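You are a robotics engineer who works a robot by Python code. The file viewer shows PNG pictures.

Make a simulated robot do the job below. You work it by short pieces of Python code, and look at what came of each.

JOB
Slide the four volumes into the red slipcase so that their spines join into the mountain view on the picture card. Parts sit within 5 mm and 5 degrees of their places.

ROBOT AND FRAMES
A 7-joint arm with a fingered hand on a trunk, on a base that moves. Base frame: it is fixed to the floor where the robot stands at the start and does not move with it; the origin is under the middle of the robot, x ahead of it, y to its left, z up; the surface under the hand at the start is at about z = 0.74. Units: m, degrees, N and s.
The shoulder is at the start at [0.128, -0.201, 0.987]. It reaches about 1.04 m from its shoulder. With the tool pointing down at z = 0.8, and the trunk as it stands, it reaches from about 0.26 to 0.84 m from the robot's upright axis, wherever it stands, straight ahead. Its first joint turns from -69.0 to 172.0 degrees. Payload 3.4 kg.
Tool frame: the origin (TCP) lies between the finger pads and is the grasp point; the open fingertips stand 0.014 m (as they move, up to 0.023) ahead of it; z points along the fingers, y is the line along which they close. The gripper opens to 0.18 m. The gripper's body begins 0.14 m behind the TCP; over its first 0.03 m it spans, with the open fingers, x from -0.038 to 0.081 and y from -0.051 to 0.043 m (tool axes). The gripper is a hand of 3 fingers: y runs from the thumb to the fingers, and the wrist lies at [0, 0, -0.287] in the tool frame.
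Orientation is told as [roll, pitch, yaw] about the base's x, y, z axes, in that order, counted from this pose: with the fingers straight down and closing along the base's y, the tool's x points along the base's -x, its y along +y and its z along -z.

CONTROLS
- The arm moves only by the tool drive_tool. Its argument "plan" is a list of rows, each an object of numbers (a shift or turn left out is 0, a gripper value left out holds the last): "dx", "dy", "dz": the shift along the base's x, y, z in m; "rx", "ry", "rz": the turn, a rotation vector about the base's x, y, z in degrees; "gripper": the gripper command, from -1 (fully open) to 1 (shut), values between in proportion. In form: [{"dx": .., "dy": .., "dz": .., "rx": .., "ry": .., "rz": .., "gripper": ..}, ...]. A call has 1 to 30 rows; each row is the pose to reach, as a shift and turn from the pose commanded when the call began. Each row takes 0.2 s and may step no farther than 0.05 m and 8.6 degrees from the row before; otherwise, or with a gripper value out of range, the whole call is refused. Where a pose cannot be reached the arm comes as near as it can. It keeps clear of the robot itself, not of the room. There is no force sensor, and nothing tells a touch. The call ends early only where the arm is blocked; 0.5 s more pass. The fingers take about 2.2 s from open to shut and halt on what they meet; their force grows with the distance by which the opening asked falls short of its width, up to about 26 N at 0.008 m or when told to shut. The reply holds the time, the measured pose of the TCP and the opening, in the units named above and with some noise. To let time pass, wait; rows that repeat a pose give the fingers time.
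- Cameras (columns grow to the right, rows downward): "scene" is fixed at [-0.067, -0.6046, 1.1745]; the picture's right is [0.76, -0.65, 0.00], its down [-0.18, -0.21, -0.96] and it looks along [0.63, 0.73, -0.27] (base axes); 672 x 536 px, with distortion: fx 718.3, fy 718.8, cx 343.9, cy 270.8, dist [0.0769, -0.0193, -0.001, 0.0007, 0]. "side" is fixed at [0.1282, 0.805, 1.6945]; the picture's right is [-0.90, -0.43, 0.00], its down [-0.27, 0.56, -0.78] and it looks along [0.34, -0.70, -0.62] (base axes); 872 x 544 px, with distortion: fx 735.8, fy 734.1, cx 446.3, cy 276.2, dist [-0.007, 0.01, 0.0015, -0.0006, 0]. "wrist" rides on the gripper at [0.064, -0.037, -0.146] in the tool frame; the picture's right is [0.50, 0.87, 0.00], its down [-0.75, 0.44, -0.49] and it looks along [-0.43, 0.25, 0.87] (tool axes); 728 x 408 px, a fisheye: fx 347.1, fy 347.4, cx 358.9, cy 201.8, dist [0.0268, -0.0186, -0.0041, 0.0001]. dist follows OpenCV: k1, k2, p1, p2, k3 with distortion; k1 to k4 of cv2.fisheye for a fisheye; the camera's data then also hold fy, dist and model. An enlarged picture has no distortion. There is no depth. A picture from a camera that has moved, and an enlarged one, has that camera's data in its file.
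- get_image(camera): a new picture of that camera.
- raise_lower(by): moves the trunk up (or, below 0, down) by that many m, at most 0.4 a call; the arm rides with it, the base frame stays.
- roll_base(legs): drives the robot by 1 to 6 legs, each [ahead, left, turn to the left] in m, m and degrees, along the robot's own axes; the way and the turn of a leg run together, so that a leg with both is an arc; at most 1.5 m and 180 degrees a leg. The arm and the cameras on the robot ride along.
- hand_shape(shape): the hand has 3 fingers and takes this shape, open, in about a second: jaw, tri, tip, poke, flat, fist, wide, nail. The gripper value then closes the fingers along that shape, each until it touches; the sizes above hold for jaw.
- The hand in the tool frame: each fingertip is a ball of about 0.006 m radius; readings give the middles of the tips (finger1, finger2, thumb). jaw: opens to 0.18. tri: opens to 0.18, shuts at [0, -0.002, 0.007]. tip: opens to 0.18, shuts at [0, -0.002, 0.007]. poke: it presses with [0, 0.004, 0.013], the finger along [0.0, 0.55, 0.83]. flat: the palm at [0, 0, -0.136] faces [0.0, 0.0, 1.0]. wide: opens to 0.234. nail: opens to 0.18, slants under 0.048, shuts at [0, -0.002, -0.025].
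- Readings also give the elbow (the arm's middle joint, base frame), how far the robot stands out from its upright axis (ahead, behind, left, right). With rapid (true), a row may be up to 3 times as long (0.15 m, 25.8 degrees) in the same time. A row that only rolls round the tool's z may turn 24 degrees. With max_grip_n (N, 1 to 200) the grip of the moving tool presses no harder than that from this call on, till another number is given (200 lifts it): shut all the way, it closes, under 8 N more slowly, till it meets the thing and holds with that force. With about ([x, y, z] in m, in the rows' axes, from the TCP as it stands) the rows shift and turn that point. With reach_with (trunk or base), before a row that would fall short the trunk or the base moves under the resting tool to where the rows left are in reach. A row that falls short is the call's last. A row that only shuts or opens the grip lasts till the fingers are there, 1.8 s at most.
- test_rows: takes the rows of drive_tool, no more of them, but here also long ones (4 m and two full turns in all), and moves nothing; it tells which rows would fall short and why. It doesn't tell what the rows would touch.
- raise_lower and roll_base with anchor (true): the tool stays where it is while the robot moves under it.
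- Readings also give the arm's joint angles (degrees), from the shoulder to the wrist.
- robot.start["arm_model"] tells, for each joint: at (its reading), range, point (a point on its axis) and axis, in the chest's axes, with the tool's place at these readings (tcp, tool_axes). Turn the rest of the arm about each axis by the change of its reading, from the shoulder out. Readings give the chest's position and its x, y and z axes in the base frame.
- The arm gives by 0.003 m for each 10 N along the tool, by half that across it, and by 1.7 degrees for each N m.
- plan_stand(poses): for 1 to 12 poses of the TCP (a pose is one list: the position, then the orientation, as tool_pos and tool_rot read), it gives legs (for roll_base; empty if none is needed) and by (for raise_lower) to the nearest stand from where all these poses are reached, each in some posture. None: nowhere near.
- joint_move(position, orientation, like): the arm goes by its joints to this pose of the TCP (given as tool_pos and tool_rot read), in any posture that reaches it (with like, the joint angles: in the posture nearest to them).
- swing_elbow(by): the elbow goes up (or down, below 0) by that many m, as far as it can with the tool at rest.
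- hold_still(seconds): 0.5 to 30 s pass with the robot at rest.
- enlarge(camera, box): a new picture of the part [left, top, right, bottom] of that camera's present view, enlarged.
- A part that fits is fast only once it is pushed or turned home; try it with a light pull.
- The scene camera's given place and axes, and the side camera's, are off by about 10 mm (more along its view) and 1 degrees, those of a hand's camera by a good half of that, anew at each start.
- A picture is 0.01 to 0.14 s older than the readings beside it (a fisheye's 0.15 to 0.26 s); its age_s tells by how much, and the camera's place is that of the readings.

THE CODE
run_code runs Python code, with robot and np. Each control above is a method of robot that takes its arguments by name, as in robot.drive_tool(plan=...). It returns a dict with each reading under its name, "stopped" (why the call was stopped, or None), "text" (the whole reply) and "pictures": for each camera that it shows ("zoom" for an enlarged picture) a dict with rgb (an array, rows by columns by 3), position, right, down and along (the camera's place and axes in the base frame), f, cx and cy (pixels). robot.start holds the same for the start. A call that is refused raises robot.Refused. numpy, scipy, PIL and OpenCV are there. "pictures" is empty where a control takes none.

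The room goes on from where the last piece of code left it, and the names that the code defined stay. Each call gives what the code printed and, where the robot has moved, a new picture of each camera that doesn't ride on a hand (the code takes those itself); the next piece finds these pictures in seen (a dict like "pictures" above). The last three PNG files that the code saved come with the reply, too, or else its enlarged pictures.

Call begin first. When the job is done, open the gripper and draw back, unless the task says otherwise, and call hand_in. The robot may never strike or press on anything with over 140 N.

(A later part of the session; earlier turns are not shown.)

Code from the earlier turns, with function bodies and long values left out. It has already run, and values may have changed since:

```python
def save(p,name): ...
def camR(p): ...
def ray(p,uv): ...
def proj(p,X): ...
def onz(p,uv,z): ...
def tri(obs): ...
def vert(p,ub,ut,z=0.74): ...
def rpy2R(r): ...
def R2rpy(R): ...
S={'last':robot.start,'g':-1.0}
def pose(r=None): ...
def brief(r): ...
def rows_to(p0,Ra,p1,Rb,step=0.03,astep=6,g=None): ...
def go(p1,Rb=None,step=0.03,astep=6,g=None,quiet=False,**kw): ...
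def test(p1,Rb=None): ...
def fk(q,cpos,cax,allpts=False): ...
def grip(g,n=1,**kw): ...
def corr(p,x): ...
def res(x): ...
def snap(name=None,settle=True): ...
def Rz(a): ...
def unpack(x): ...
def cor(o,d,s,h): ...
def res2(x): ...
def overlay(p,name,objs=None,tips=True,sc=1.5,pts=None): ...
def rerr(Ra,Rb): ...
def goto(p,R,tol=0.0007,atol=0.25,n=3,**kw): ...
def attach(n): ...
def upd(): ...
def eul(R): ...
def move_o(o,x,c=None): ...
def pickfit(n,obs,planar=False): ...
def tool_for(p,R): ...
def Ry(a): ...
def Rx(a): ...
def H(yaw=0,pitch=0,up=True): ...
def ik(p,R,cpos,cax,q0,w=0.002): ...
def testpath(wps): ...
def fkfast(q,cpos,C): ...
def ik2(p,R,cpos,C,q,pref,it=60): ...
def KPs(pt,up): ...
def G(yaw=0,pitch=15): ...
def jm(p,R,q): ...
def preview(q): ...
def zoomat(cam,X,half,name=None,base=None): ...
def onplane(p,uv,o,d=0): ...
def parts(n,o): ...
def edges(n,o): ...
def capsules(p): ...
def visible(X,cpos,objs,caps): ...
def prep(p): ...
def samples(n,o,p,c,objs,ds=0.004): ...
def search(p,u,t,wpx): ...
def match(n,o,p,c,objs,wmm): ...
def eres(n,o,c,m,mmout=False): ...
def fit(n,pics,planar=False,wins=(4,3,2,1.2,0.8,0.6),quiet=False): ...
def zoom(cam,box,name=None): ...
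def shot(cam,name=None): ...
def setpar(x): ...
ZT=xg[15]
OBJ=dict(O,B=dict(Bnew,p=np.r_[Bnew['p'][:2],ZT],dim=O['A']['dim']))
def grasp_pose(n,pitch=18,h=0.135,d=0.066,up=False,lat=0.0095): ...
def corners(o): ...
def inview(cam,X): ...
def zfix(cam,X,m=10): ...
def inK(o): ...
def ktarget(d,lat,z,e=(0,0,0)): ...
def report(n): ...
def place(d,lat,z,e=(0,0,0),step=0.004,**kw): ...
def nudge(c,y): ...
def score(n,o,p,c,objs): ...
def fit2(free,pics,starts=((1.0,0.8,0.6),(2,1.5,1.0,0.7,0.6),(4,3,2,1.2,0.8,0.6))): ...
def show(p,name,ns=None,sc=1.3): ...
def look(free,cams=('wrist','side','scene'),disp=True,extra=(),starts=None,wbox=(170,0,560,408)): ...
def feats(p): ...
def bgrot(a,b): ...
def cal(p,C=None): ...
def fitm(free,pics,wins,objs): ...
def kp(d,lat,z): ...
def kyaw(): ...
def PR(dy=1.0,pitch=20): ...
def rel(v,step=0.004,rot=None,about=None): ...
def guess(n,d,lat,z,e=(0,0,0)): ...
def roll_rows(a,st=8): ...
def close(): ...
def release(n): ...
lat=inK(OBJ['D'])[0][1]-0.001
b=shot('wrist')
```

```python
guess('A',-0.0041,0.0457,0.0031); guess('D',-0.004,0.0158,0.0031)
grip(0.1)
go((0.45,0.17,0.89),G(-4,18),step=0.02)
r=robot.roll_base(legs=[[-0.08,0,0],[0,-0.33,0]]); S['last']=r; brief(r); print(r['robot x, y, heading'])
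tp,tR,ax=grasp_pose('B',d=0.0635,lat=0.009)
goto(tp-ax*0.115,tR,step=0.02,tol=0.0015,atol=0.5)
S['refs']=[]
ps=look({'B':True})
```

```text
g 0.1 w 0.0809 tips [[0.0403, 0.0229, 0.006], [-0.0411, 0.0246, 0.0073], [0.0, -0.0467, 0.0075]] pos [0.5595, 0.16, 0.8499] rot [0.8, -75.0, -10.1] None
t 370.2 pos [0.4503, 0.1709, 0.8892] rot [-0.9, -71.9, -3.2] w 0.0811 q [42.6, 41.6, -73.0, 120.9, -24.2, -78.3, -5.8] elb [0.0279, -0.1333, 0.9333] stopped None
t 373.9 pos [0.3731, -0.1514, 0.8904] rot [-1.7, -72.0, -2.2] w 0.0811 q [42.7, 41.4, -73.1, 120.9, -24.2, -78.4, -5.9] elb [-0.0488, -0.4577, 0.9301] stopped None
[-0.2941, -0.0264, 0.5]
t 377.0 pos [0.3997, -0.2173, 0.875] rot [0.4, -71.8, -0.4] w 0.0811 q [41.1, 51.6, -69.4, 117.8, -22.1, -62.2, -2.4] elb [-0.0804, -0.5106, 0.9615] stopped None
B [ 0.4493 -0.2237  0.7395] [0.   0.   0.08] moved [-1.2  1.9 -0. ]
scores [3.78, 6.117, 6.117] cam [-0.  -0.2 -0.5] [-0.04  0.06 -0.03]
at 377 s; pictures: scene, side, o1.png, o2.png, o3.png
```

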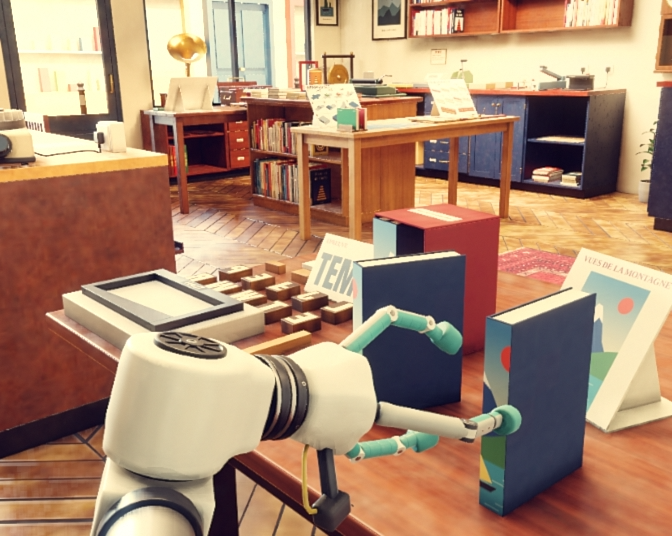

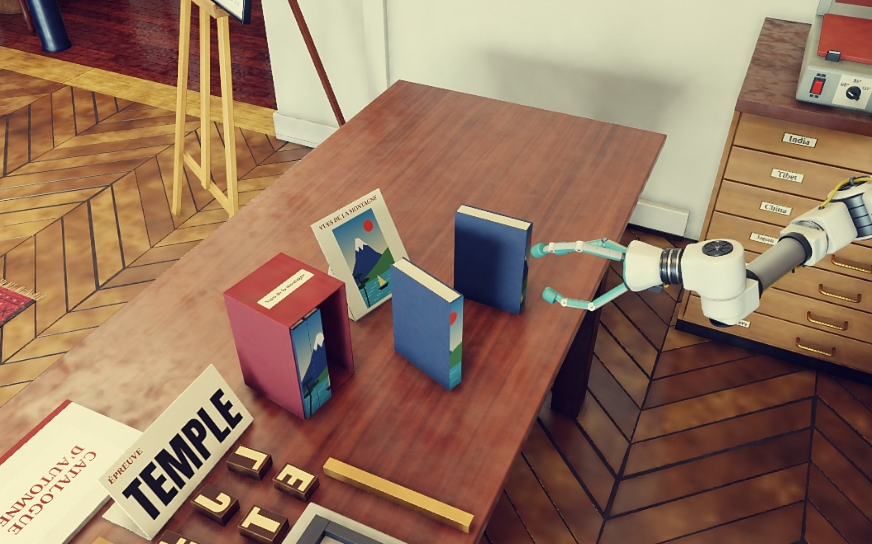

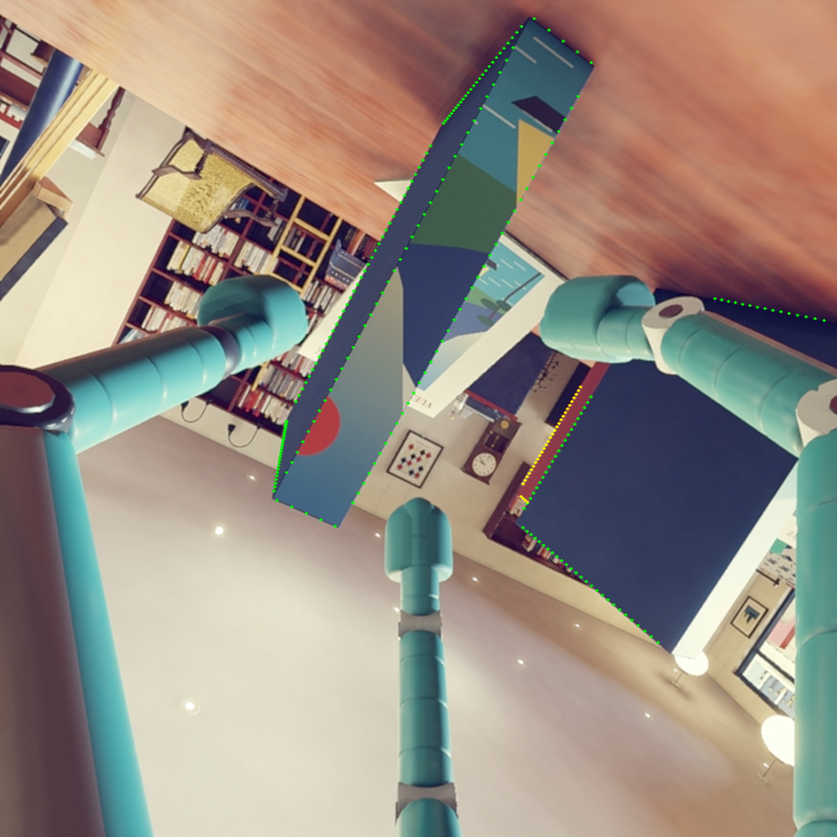

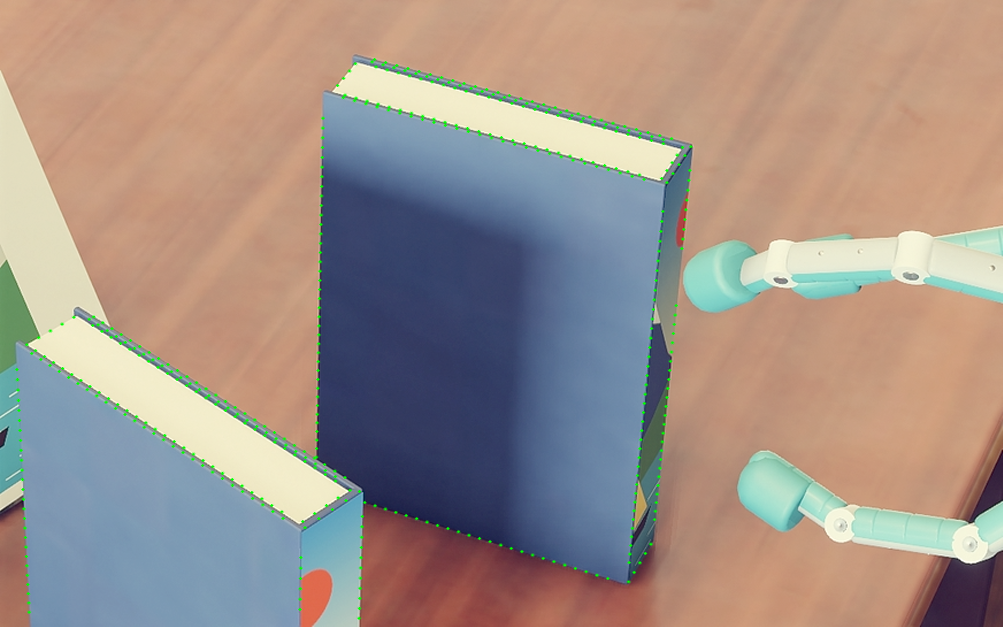

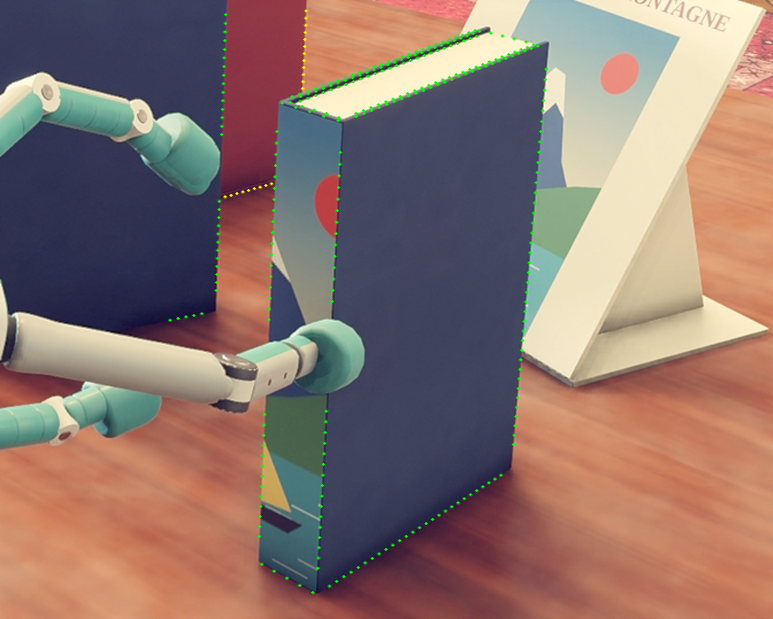

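```python
r=robot.swing_elbow(by=-0.09); S['last']=r; brief(r)
tp,tR,ax=grasp_pose('B',d=0.0635,lat=0.009)
goto(tp-ax*0.1,tR,step=0.02,tol=0.0015,atol=0.5)
go(tp-ax*0.008,tR,step=0.015); goto(tp,tR,tol=0.001,atol=0.5)
close(); attach('B')
go(pose()[0]+[0,0,0.022],tR,step=0.005)
ps=look('B',disp=True,starts=((2,1.5,1.0,0.7,0.6),(6,4,3,2,1.2,0.8,0.6))); print(S['held'][1],S['last']['fingertips'])
```

```text
t 378.9 pos [0.3993, -0.2176, 0.8755] rot [-0.4, -72.0, 0.5] w 0.0811 q [22.6, 39.7, -44.9, 117.7, -22.3, -58.2, -22.9] elb [-0.1271, -0.4587, 0.882] stopped None
t 379.7 pos [0.4129, -0.2146, 0.8745] rot [-0.4, -72.1, 0.5] w 0.0811 q [24.3, 38.5, -45.2, 115.5, -21.7, -57.5, -23.4] elb [-0.1159, -0.4481, 0.8799] stopped None
t 381.5 pos [0.5052, -0.2151, 0.8761] rot [-0.5, -72.1, 0.6] w 0.0811 q [34.7, 32.6, -46.1, 99.8, -16.6, -50.8, -26.2] elb [-0.0567, -0.414, 0.8876] stopped None
t 383.8 pos [0.5133, -0.2148, 0.8748] rot [-0.7, -72.3, 0.6] w 0.0811 q [35.4, 31.9, -46.1, 98.0, -16.7, -49.7, -26.2] elb [-0.052, -0.4091, 0.8907] stopped None
g 0.35 w 0.0593 tips [[0.032, 0.0176, 0.0073], [-0.032, 0.0182, 0.0069], [0.0006, -0.0366, 0.0065]] pos [0.5132, -0.2149, 0.8749] rot [-0.8, -72.1, 0.7] None
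g 0.5 w 0.0452 tips [[0.0267, 0.0155, 0.0082], [-0.0246, 0.014, 0.0072], [0.0001, -0.0293, 0.007]] pos [0.515, -0.2161, 0.8738] rot [-0.9, -72.1, 0.7] None
g 0.56 w 0.0405 tips [[0.0214, 0.0106, 0.0073], [-0.0196, 0.0102, 0.0058], [-0.0006, -0.0269, 0.0069]] pos [0.5149, -0.2157, 0.8739] rot [-0.8, -72.1, 0.7] None
g 0.6 w 0.0392 tips [[0.0138, 0.0098, 0.0053], [-0.0144, 0.0088, 0.0058], [0.0003, -0.0276, 0.0067]] pos [0.5143, -0.2145, 0.8738] rot [-0.6, -72.1, 0.6] None
g 0.65 w 0.0387 tips [[0.0084, 0.0092, 0.0045], [-0.011, 0.0088, 0.004], [0.0003, -0.0276, 0.0067]] pos [0.5145, -0.2146, 0.8738] rot [-0.6, -72.1, 0.6] None
t 392.3 pos [0.5139, -0.2143, 0.8959] rot [0.6, -71.7, -0.3] w 0.0399 q [37.2, 32.9, -46.2, 100.9, -12.9, -52.6, -28.2] elb [-0.0467, -0.416, 0.898] stopped None
B [ 0.4505 -0.2327  0.7587] [-2.19 -1.15  1.8 ] moved [-0.2 -3.8 -1.4]
scores [5.415, 6.193] cam [-0.2 -0.2 -0.1] [-0.01  0.01 -0.02]
[ 0.1501 -0.0186 -0.0173] [[0.0104, 0.0061, 0.0045], [-0.009, 0.0068, 0.0025], [-0.0001, -0.0298, 0.0053]]
at 393 s; pictures: scene, side, o1.png, o2.png, o3.png
```

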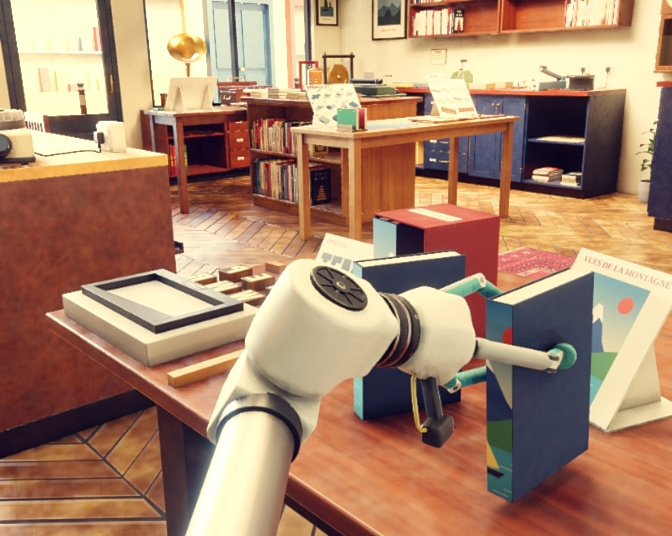

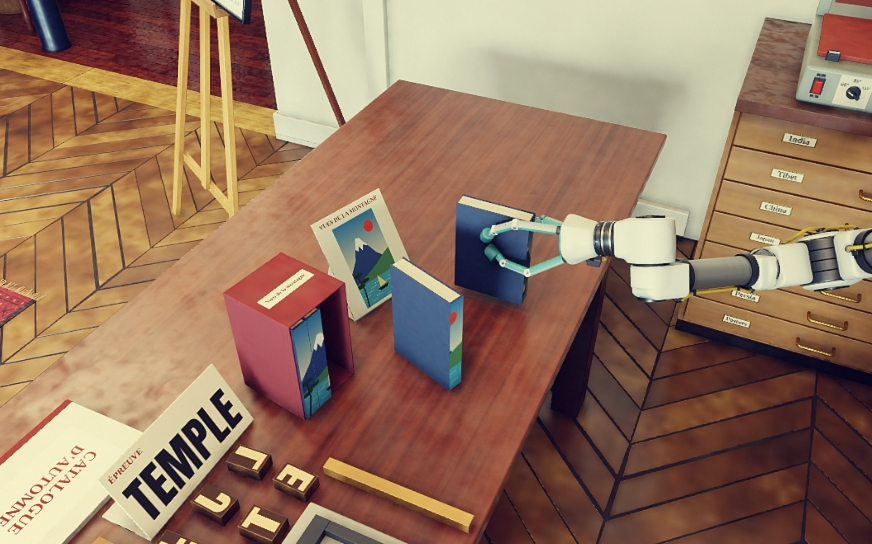

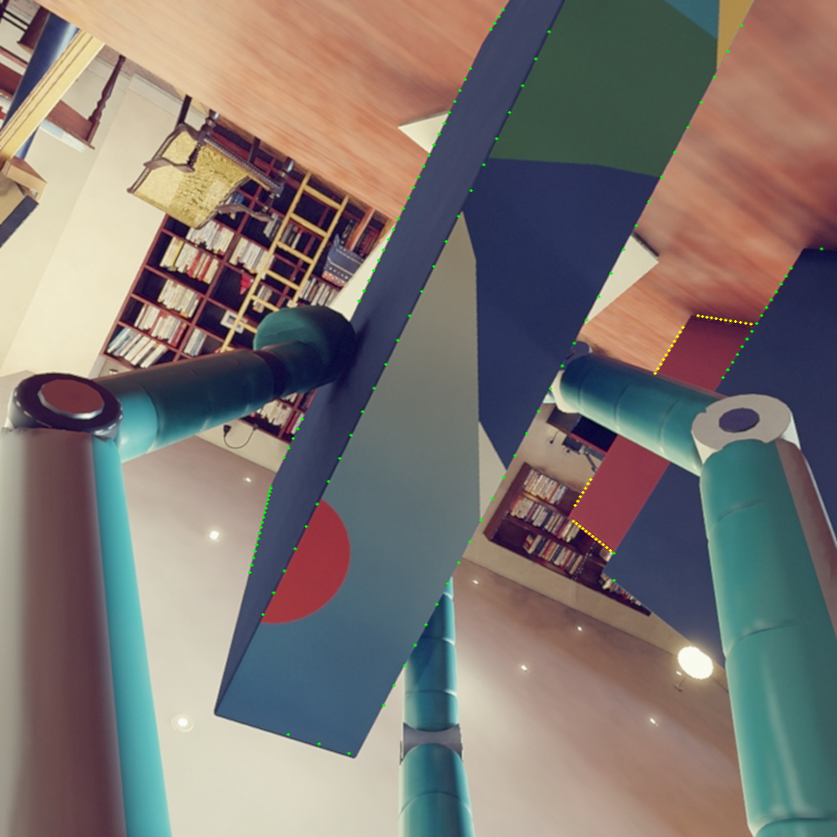

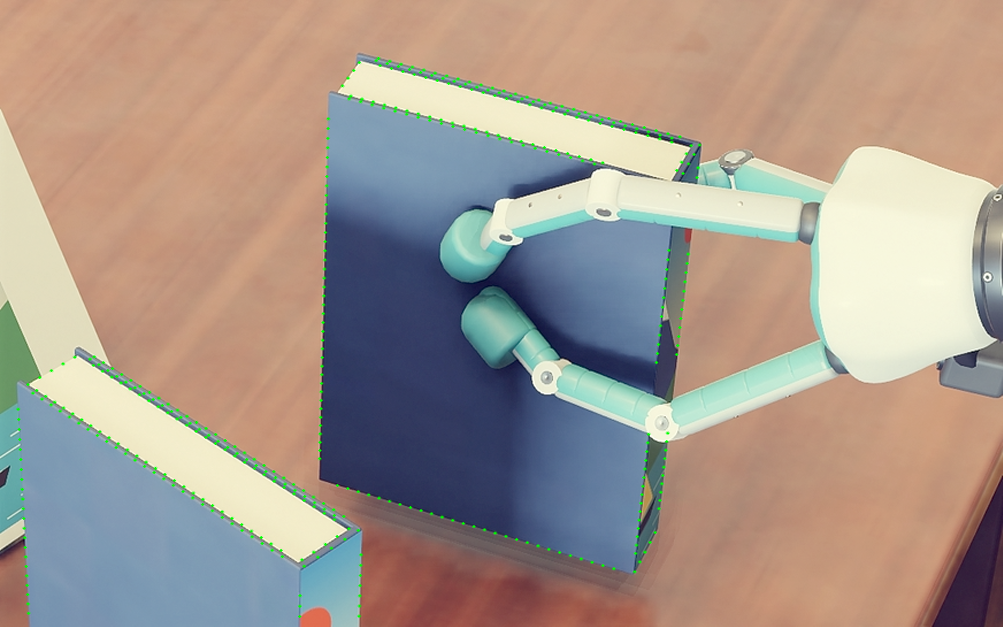

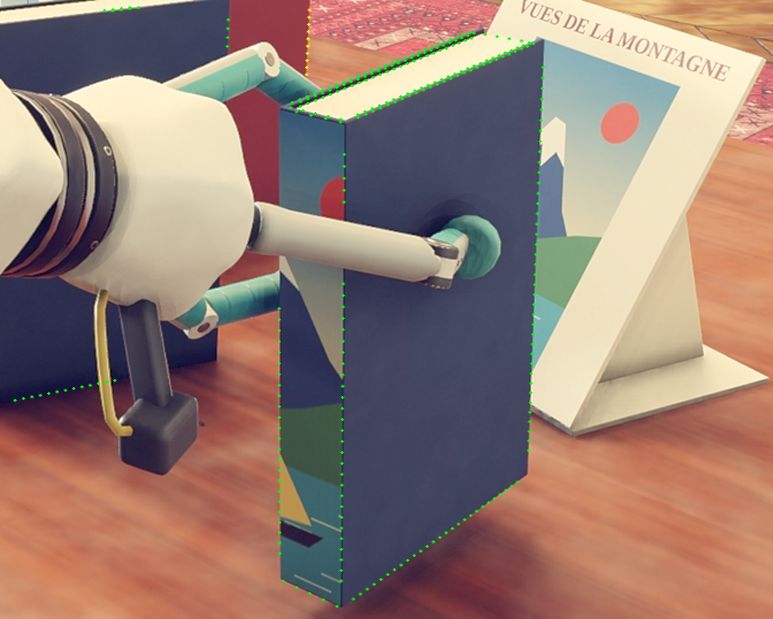

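```python
tp,tR=tool_for((0.385,-0.21,ZT+0.028),Rz(0)); go(tp,tR,step=0.012,astep=1)
r=robot.roll_base(legs=[[-0.085,0,0]]); S['last']=r; brief(r); upd(); print('fore edge x',cor(OBJ['B'],1,0,0))
assert cor(OBJ['B'],1,0,0)[0]<0.452
r=robot.roll_base(legs=[[0,0.335,0]]); S['last']=r; brief(r); print(r['robot x, y, heading']); upd(); print(OBJ['B']['p'])
assert OBJ['B']['p'][1]>0.105
r=robot.roll_base(legs=[[0.16,0,0]]); S['last']=r; brief(r); print(r['robot x, y, heading'])
ps=look('B',disp=True,starts=((2,1.5,1.0,0.7,0.6),(6,4,3,2,1.2,0.8,0.6))); report('B')
```

```text
t 394.5 pos [0.4505, -0.1989, 0.9054] rot [6.9, -70.0, -8.0] w 0.0391 q [32.0, 33.9, -45.7, 112.9, -14.8, -62.5, -26.6] elb [-0.0726, -0.4221, 0.8834] stopped None
t 395.9 pos [0.3648, -0.1999, 0.9061] rot [7.0, -70.2, -8.0] w 0.0391 q [32.0, 33.9, -45.7, 112.9, -14.8, -62.5, -26.6] elb [-0.1603, -0.4224, 0.8823] stopped None
fore edge x [ 0.4373 -0.2109  0.7696]
t 398.6 pos [0.3637, 0.1448, 0.9069] rot [6.0, -70.3, -7.2] w 0.0388 q [32.1, 33.7, -45.8, 112.9, -14.9, -62.6, -26.6] elb [-0.1584, -0.0822, 0.8832] stopped None
[-0.3816, 0.3105, 0.3]
[0.2967 0.1328 0.7707]
t 400.9 pos [0.5215, 0.1448, 0.9059] rot [6.6, -70.2, -7.7] w 0.0388 q [32.1, 33.5, -45.9, 112.9, -15.0, -62.9, -26.7] elb [-0.0011, -0.0812, 0.883] stopped None
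[-0.2235, 0.3112, 0.3]
B [0.4551 0.1339 0.7695] [ 0.59  0.59 -1.06] moved [ 1.6  0.9 -1.1]
scores [6.174, 6.186] cam [ 0.3 -0.1 -0.2] [-0.04  0.02  0.01]
B in case: p [-209.   -22.7   30. ] rpy [0.59 0.59 7.81]
   fore L bot [-72.7  10.8  28.7]   fore L top [-70.4   9.  228.2]   fore R bot [-68.7 -18.3  28.4]   fore R top [-66.4 -20.  227.9]   spine L bot [-211.    -8.2   30.1]   spine L top [-208.6   -9.9  229.6]
at 401 s; pictures: scene, side, o1.png, o2.png, o3.png
```

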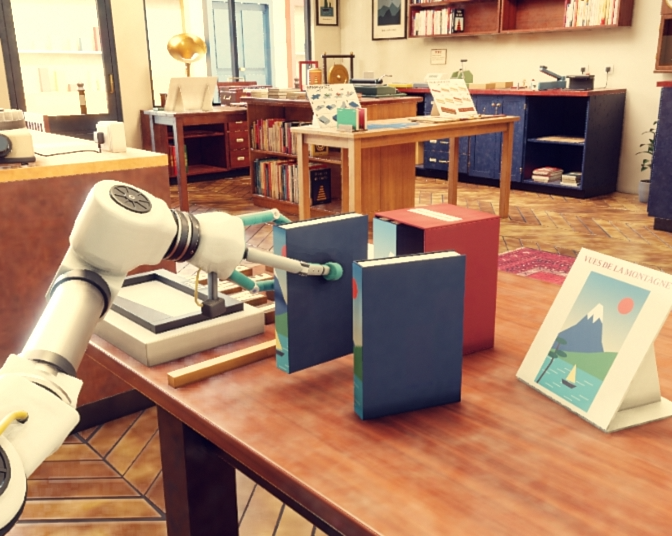

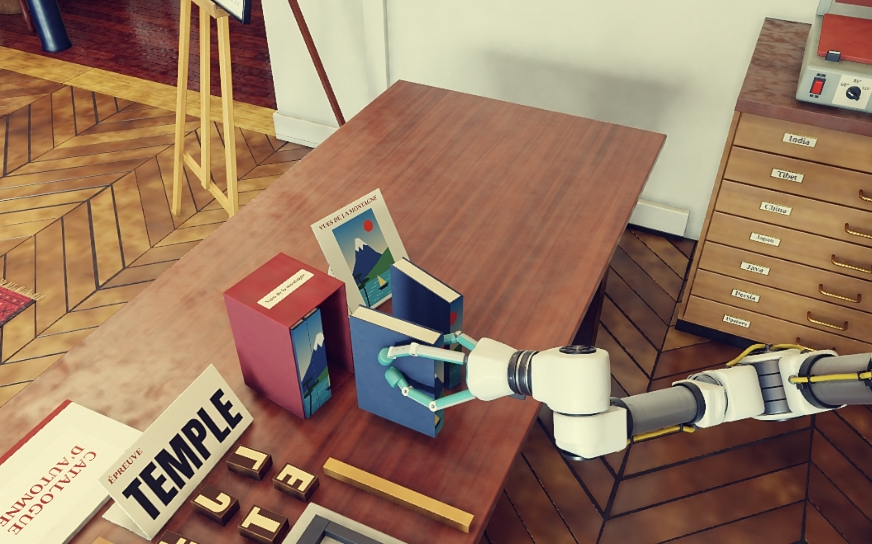

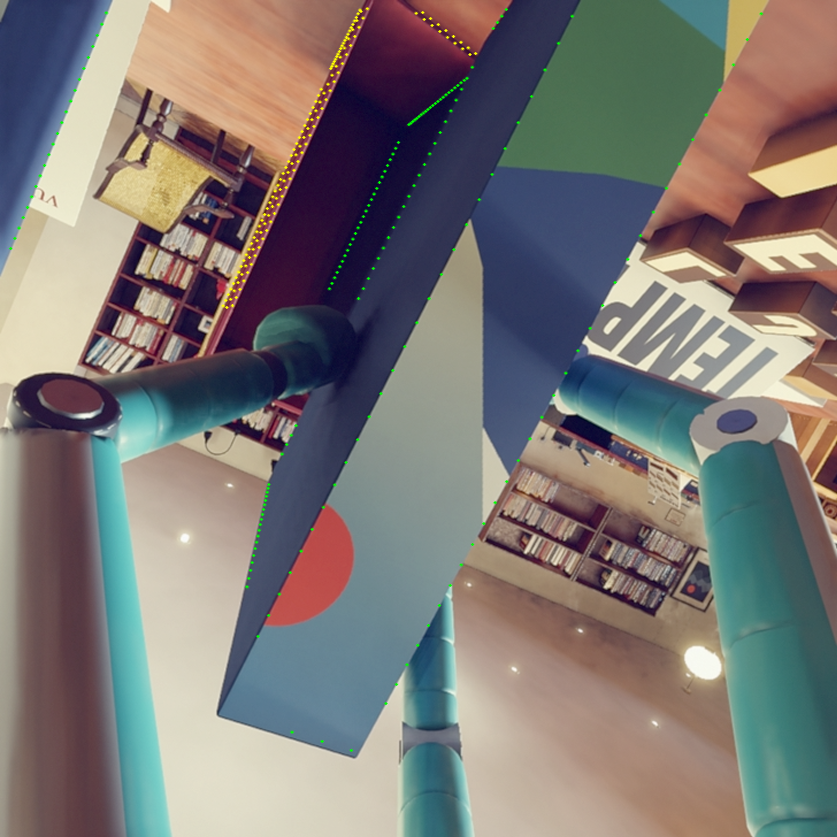

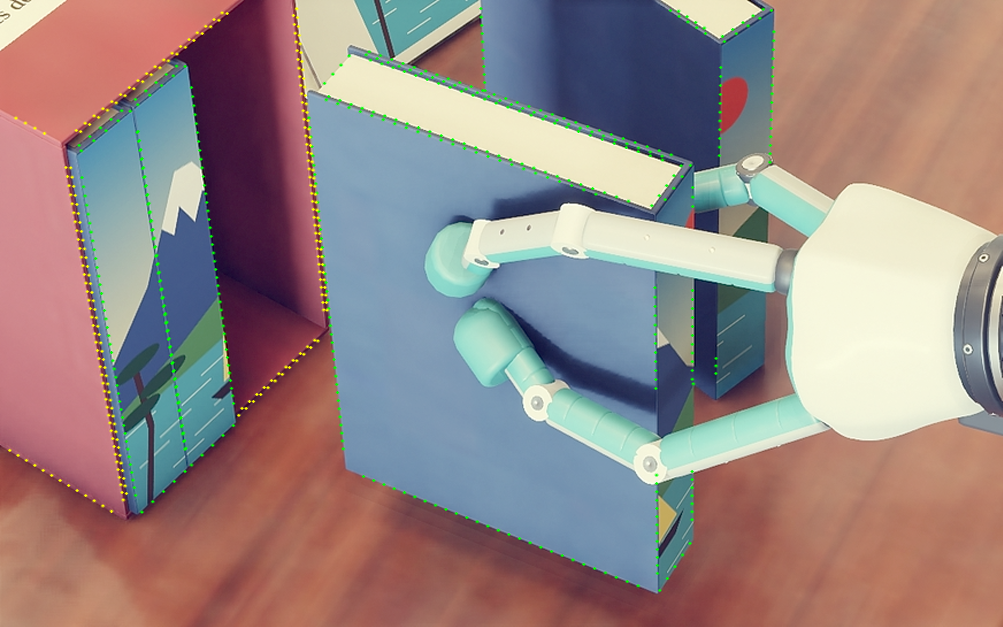

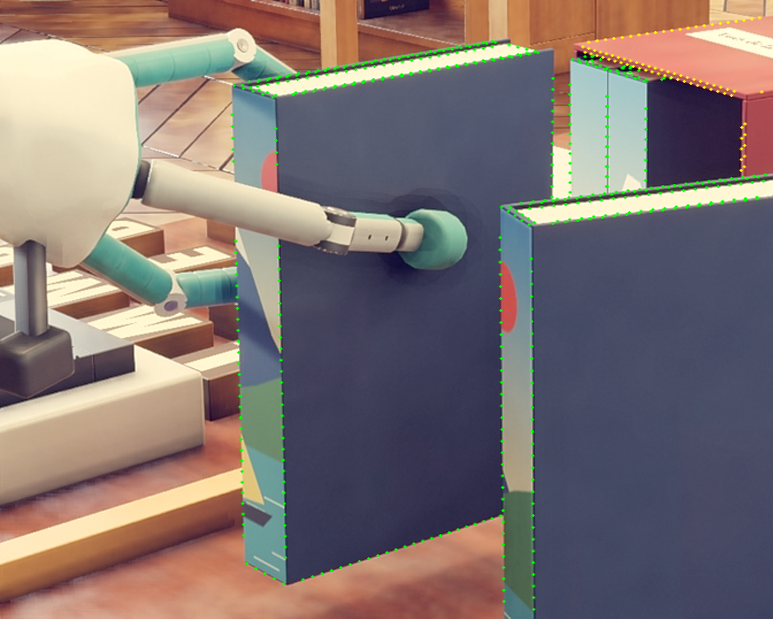

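```python
S['refs']=['K']
place(-0.165,-0.017,0.01,step=0.012)
r=robot.swing_elbow(by=0.04); S['last']=r
ps=look({'B':False,'K':True},disp=False,starts=((2,1.5,1.0,0.7,0.6),(4,3,2,1.2,0.8,0.6))); report('B')
place(-0.150,-0.017,0.0044,(0,-0.15,0))
ps=look({'B':False,'K':True}); report('B')
```

```text
t 403.7 pos [0.5647, 0.1341, 0.8843] rot [5.7, -70.9, -14.8] w 0.0392 q [35.3, 26.1, -46.3, 100.6, -22.1, -63.8, -22.8] elb [0.0243, -0.0352, 0.8755] stopped None
B [0.4995 0.1345 0.7488] [ 0.16 -0.23 -9.05] moved [-0.3  0.8  2. ]
K [0.6651 0.1242 0.7395] [ 0.    0.   -8.88] moved [0. 0. 0.]
scores [6.175, 6.175] cam [ 0.3 -0.5 -0.3] [-0.02  0.03 -0.  ]
B in case: p [-165.2  -15.4    9.3] rpy [ 0.16 -0.23 -0.17]
   fore L bot [-25.6  -1.1   9.9]   fore L top [-26.4  -1.7 209.4]   fore R bot [-25.7 -30.5   9.9]   fore R top [-26.5 -31.  209.4]   spine L bot [-165.1   -0.7    9.4]   spine L top [-166.    -1.3  208.9]
t 406.7 pos [0.5802, 0.1304, 0.8804] rot [4.7, -70.6, -14.0] w 0.0389 q [44.3, 32.8, -58.9, 98.3, -17.7, -64.7, -12.1] elb [0.0517, -0.0747, 0.919] stopped None
B [0.5137 0.1306 0.7449] [-0.07  0.14 -9.  ] moved [-0.6  0.1 -0.3]
K [0.665  0.1243 0.7395] [ 0.    0.   -8.89] moved [-0.  0.  0.]
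scores [6.132, 6.133, 6.132] cam [ 0.5  0.1 -0.4] [-0.05  0.04  0.02]
B in case: p [-150.5  -17.1    5.4] rpy [-0.07  0.14 -0.12]
   fore L bot [-10.9  -2.7   5.1]   fore L top [-10.4  -2.5 204.6]   fore R bot [-11.  -32.1   5.1]   fore R top [-10.5 -31.8 204.6]   spine L bot [-150.5   -2.5    5.4]   spine L top [-150.    -2.2  204.9]
at 407 s; pictures: scene, side, o1.png, o2.png, o3.png
```

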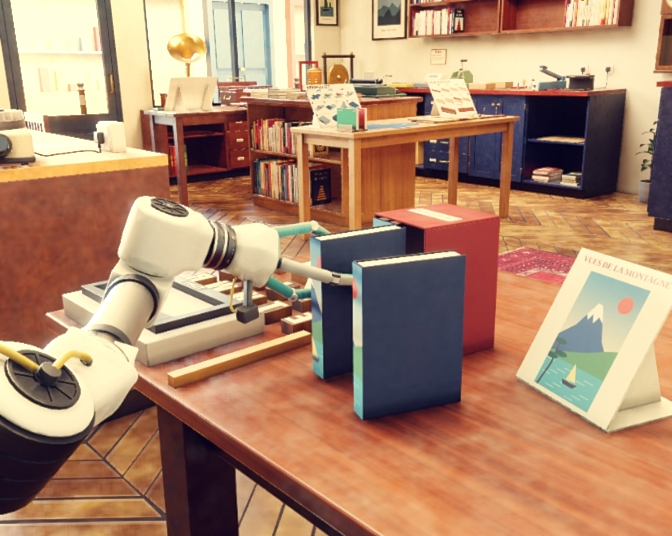

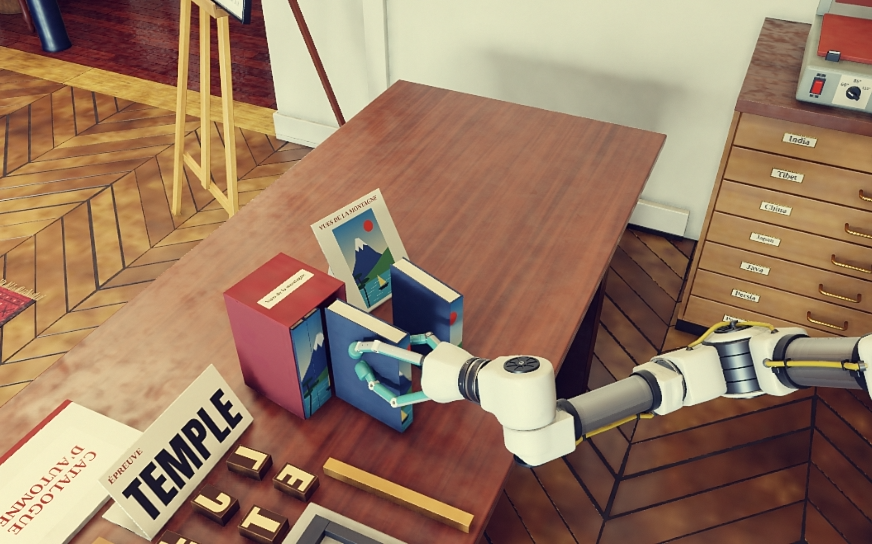

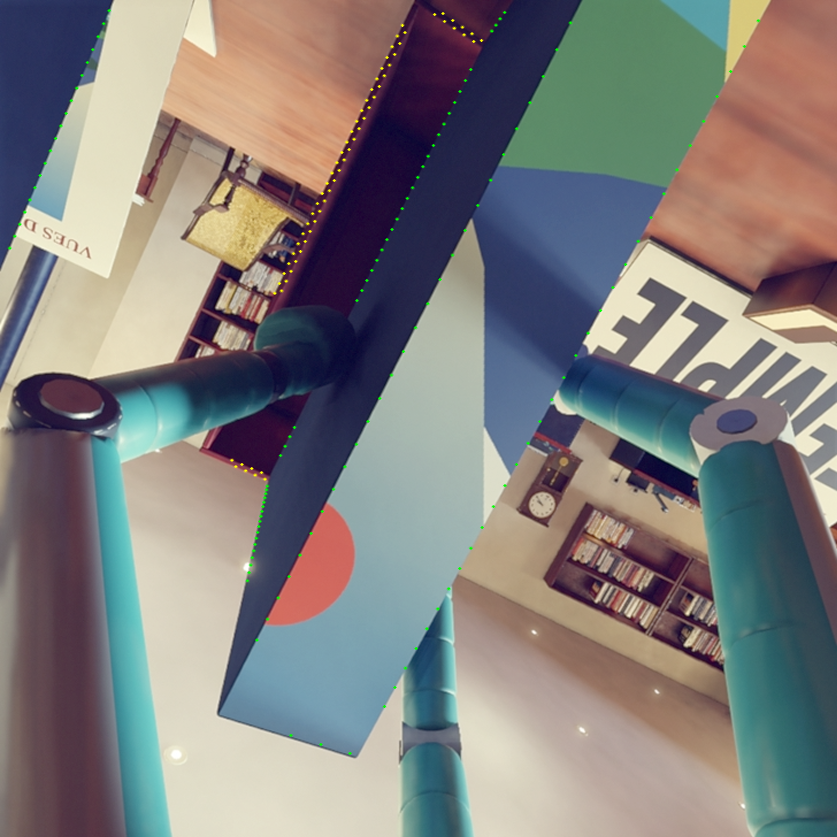

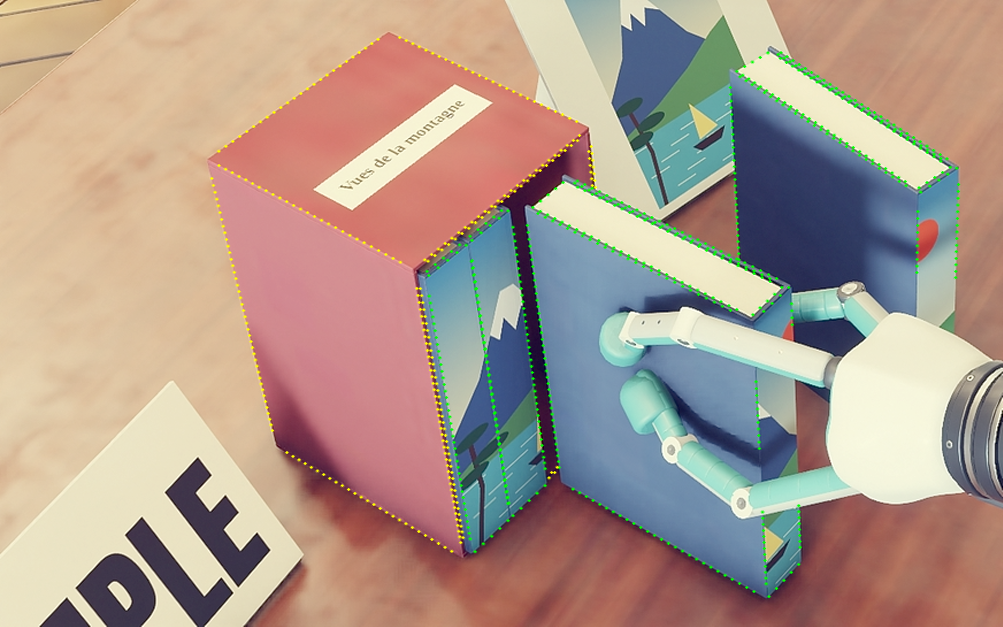

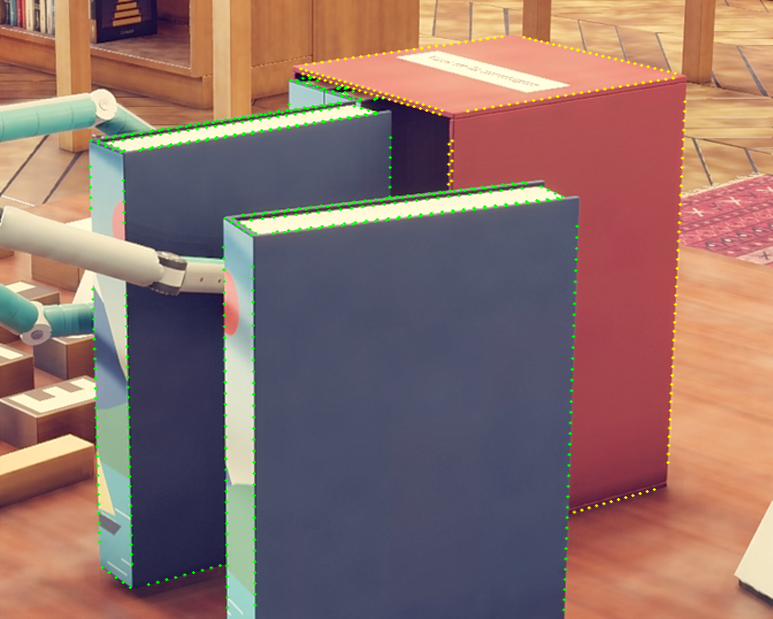

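```python
def fore(n):
    K=OBJ['K']; return K['R'].T@(cor(OBJ[n],1,0,0)-K['p'])
rel([0.007,0.0005,-0.0007],step=0.003)
ps=look({'B':False,'K':True},disp=False,starts=((2,1.5,1.0,0.7,0.6),)); report('B')
fz=fore('B')[2]
if 0.0038<fz<0.0053:
    rel([0.024,0.0005,0],step=0.003)
    ps=look({'B':False,'K':True},disp=False); report('B')
show(ps[1],'o1')
```

```text
t 408.4 pos [0.5878, 0.1288, 0.8795] rot [4.7, -70.6, -14.0] w 0.0389 q [44.8, 32.3, -58.8, 96.8, -17.5, -63.8, -12.1] elb [0.0588, -0.0711, 0.9187] stopped None
tcp in case [-77.   -7.5 140. ]
B [0.5205 0.1299 0.7438] [-0.06  0.12 -8.99] moved [-0.3  0.3 -0.3]
K [0.6651 0.1243 0.7395] [ 0.    0.   -8.88] moved [0.1 0.  0. ]
scores [6.05] cam [ 0.3  0.5 -0.4] [-0.05  0.04  0.03]
B in case: p [-143.8  -16.8    4.3] rpy [-0.06  0.12 -0.12]
   fore L bot [-4.2 -2.4  4. ]   fore L top [ -3.8  -2.2 203.5]   fore R bot [ -4.3 -31.7   4. ]   fore R top [ -3.8 -31.5 203.5]   spine L bot [-143.7   -2.1    4.3]   spine L top [-143.3   -1.9  203.8]
t 411.1 pos [0.6107, 0.1271, 0.8794] rot [4.6, -70.6, -13.9] w 0.0389 q [46.8, 30.8, -58.6, 92.2, -16.6, -61.1, -12.6] elb [0.0701, -0.0609, 0.9232] stopped None
tcp in case [-54.2  -5.6 139.9]
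B [0.5447 0.1264 0.7435] [-0.08  0.09 -9.02] moved [ 0.7 -1.5  0.1]
K [0.665  0.1243 0.7395] [ 0.    0.   -8.88] moved [-0.1 -0.   0. ]
scores [5.162, 5.795, 5.981] cam [ 0.4  0.2 -0.2] [-0.03  0.01 -0.01]
B in case: p [-119.3  -16.4    4. ] rpy [-0.08  0.09 -0.14]
   fore L bot [20.3 -2.1  3.8]   fore L top [ 20.6  -1.8 203.3]   fore R bot [ 20.2 -31.4   3.8]   fore R top [ 20.5 -31.1 203.3]   spine L bot [-119.2   -1.8    4. ]   spine L top [-118.9   -1.5  203.5]
at 412 s; pictures: scene, side, o1.png
```

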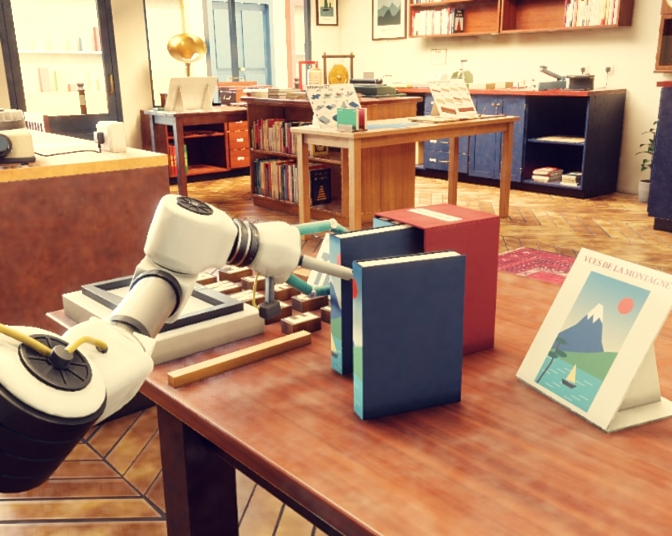

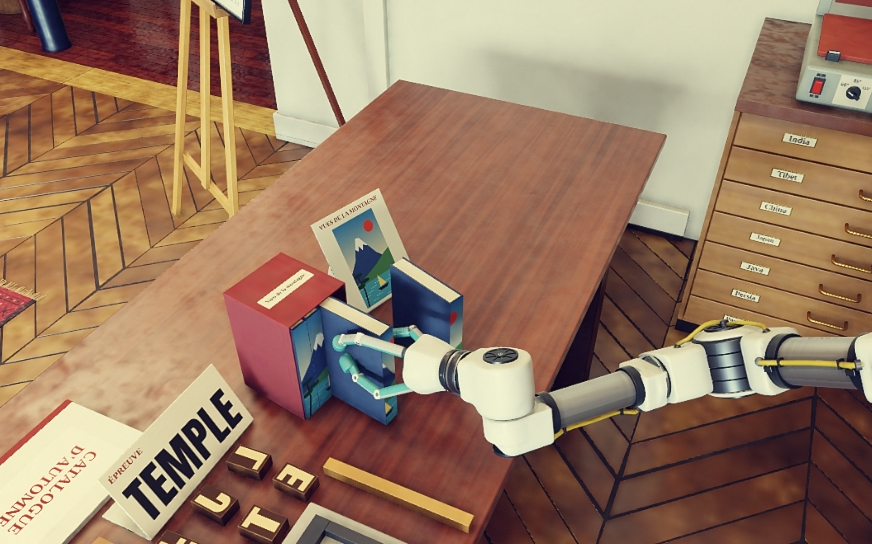

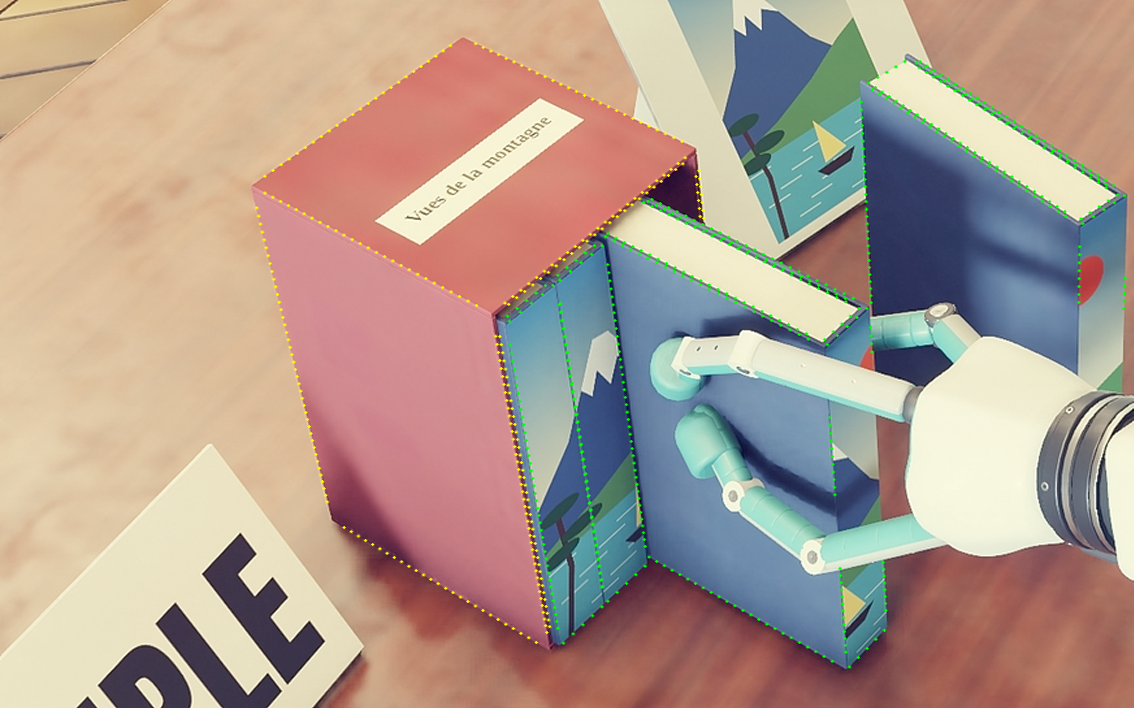

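```python
rel([0.0165,0.002,-0.0004],step=0.003,rot=[0,0,0.2])
rel([0,0.0016,0],step=0.0005)
ps=look({'B':False,'K':True,'D':True},disp=False,starts=((1.0,0.8,0.6),(2,1.5,1.0,0.7,0.6))); report('B'); report('D'); print(S['last']['fingertips'])
show(ps[1],'o1')
```

```text
t 413.2 pos [0.627, 0.125, 0.8801] rot [4.5, -70.8, -13.2] w 0.0389 q [48.0, 29.8, -58.6, 88.9, -16.3, -58.6, -12.8] elb [0.0735, -0.056, 0.9262] stopped None
tcp in case [-37.7  -5.1 140.6]
t 414.1 pos [0.628, 0.1257, 0.8801] rot [4.4, -70.9, -13.2] w 0.0393 q [48.1, 29.7, -58.6, 88.7, -16.4, -58.6, -12.8] elb [0.0786, -0.054, 0.9311] stopped None
tcp in case [-36.8  -4.3 140.6]
B [0.5618 0.1264 0.7432] [-0.03 -0.14 -8.97] moved [-0.5  1.7 -0.9]
K [0.6651 0.1246 0.7395] [ 0.    0.   -8.95] moved [0.1 0.2 0. ]
D [0.6639 0.1404 0.7426] [ 0.    0.   -8.08] moved [ 0.6  1.  -0. ]
scores [5.505, 5.883] cam [ 0.5  0.3 -0.3] [-0.04  0.02  0.01]
B in case: p [-102.4  -14.2    3.7] rpy [-0.03 -0.14 -0.02]
   fore L bot [37.2  0.4  4.1]   fore L top [ 36.7   0.5 203.6]   fore R bot [ 37.2 -29.    4.1]   fore R top [ 36.7 -28.9 203.6]   spine L bot [-102.4    0.4    3.7]   spine L top [-102.9    0.5  203.2]
D in case: p [-3.6 15.5  3.1] rpy [0.   0.   0.87]
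   fore L bot [135.7  32.3   3.1]   fore L top [135.7  32.3 202.6]   fore R bot [136.1   2.9   3.1]   fore R top [136.1   2.9 202.6]   spine L bot [-3.9 30.1  3.1]   spine L top [ -3.9  30.1 202.6]
[[0.0111, 0.0068, 0.0045], [-0.0088, 0.008, 0.0048], [-0.0001, -0.0298, 0.0053]]
at 415 s; pictures: scene, side, o1.png
```

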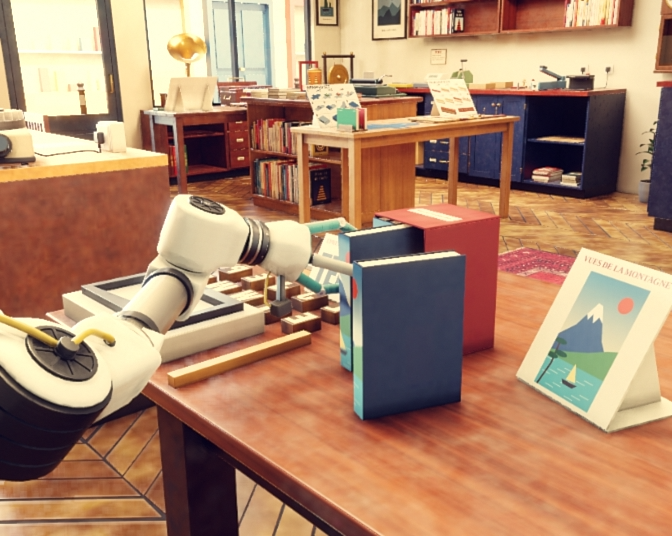

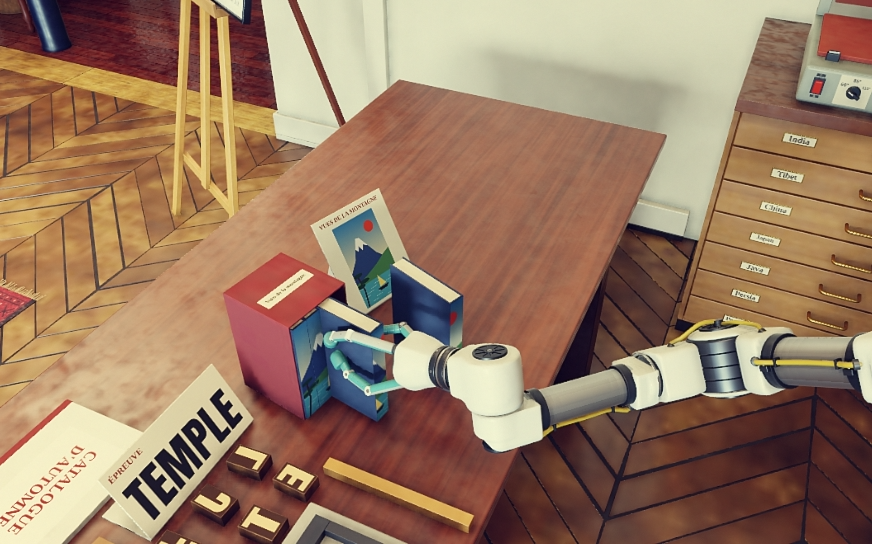

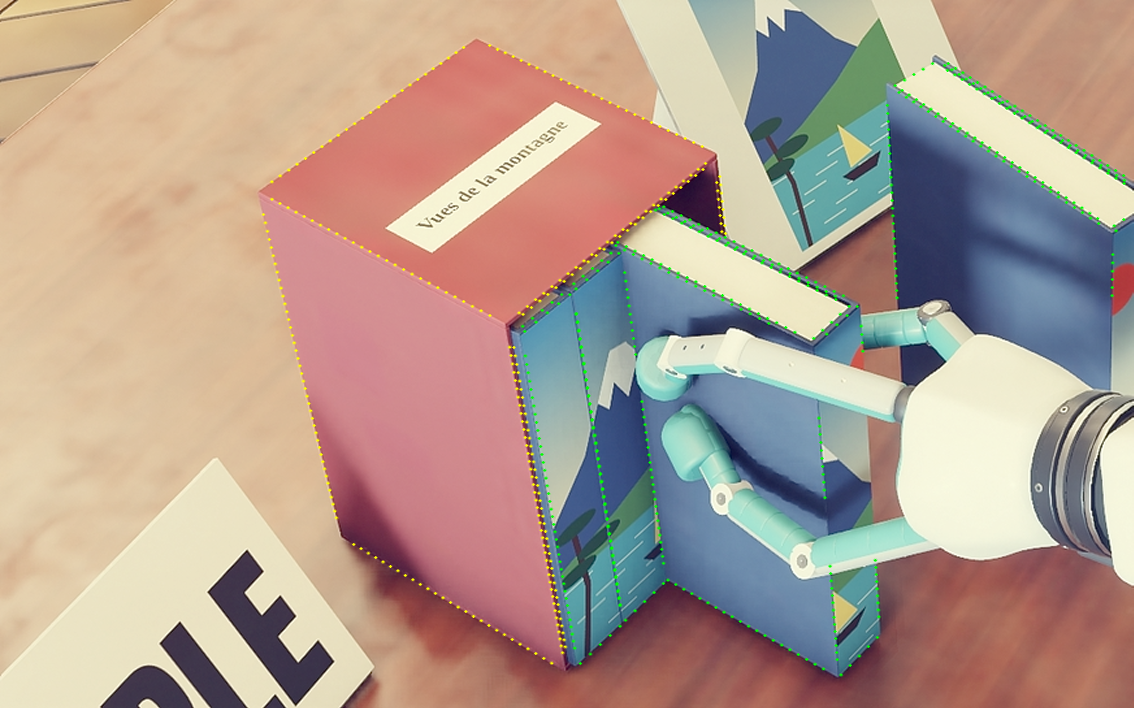

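```python
guess('D',-0.004,0.0158,0.0031); guess('A',-0.0041,0.0458,0.0031)
rel([0,0.0012,0],step=0.0004)
S['last']=robot.hold_still(seconds=1.0)
S['Kwide']=True
ps=look({'B':False,'K':True},disp=False,starts=((1.0,0.8,0.6),(2,1.5,1.0,0.7,0.6))); report('B'); print(S['last']['fingertips'])
S['Kwide']=False
p=zfix('side',[kp(0,0.064,0.21),kp(-0.03,-0.03,0.15)],4); save(p,'o1.png')
```

```text
t 415.6 pos [0.6279, 0.1276, 0.8797] rot [4.4, -70.9, -13.1] w 0.0401 q [48.1, 29.4, -58.6, 88.5, -16.6, -58.8, -12.8] elb [0.0788, -0.0523, 0.9283] stopped None
tcp in case [-37.2  -2.8 140.2]
B [0.5618 0.128  0.7433] [-0.07 -0.08 -9.56] moved [-0.1 -1.1  0.5]
K [0.6652 0.1247 0.7395] [ 0.    0.   -9.01] moved [0.  0.1 0. ]
scores [5.884, 5.913] cam [-0.1  0.  -0.2] [-0.01  0.02 -0.01]
B in case: p [-102.7  -13.     3.8] rpy [-0.07 -0.08 -0.56]
   fore L bot [37.   0.3  4. ]   fore L top [ 36.7   0.6 203.5]   fore R bot [ 36.7 -29.    4. ]   fore R top [ 36.5 -28.7 203.5]   spine L bot [-102.5    1.7    3.8]   spine L top [-102.8    2.   203.3]
[[0.0107, 0.0059, 0.0042], [-0.0093, 0.0069, 0.0043], [-0.0003, -0.0296, 0.0056]]
at 417 s; pictures: scene, side, o1.png
```

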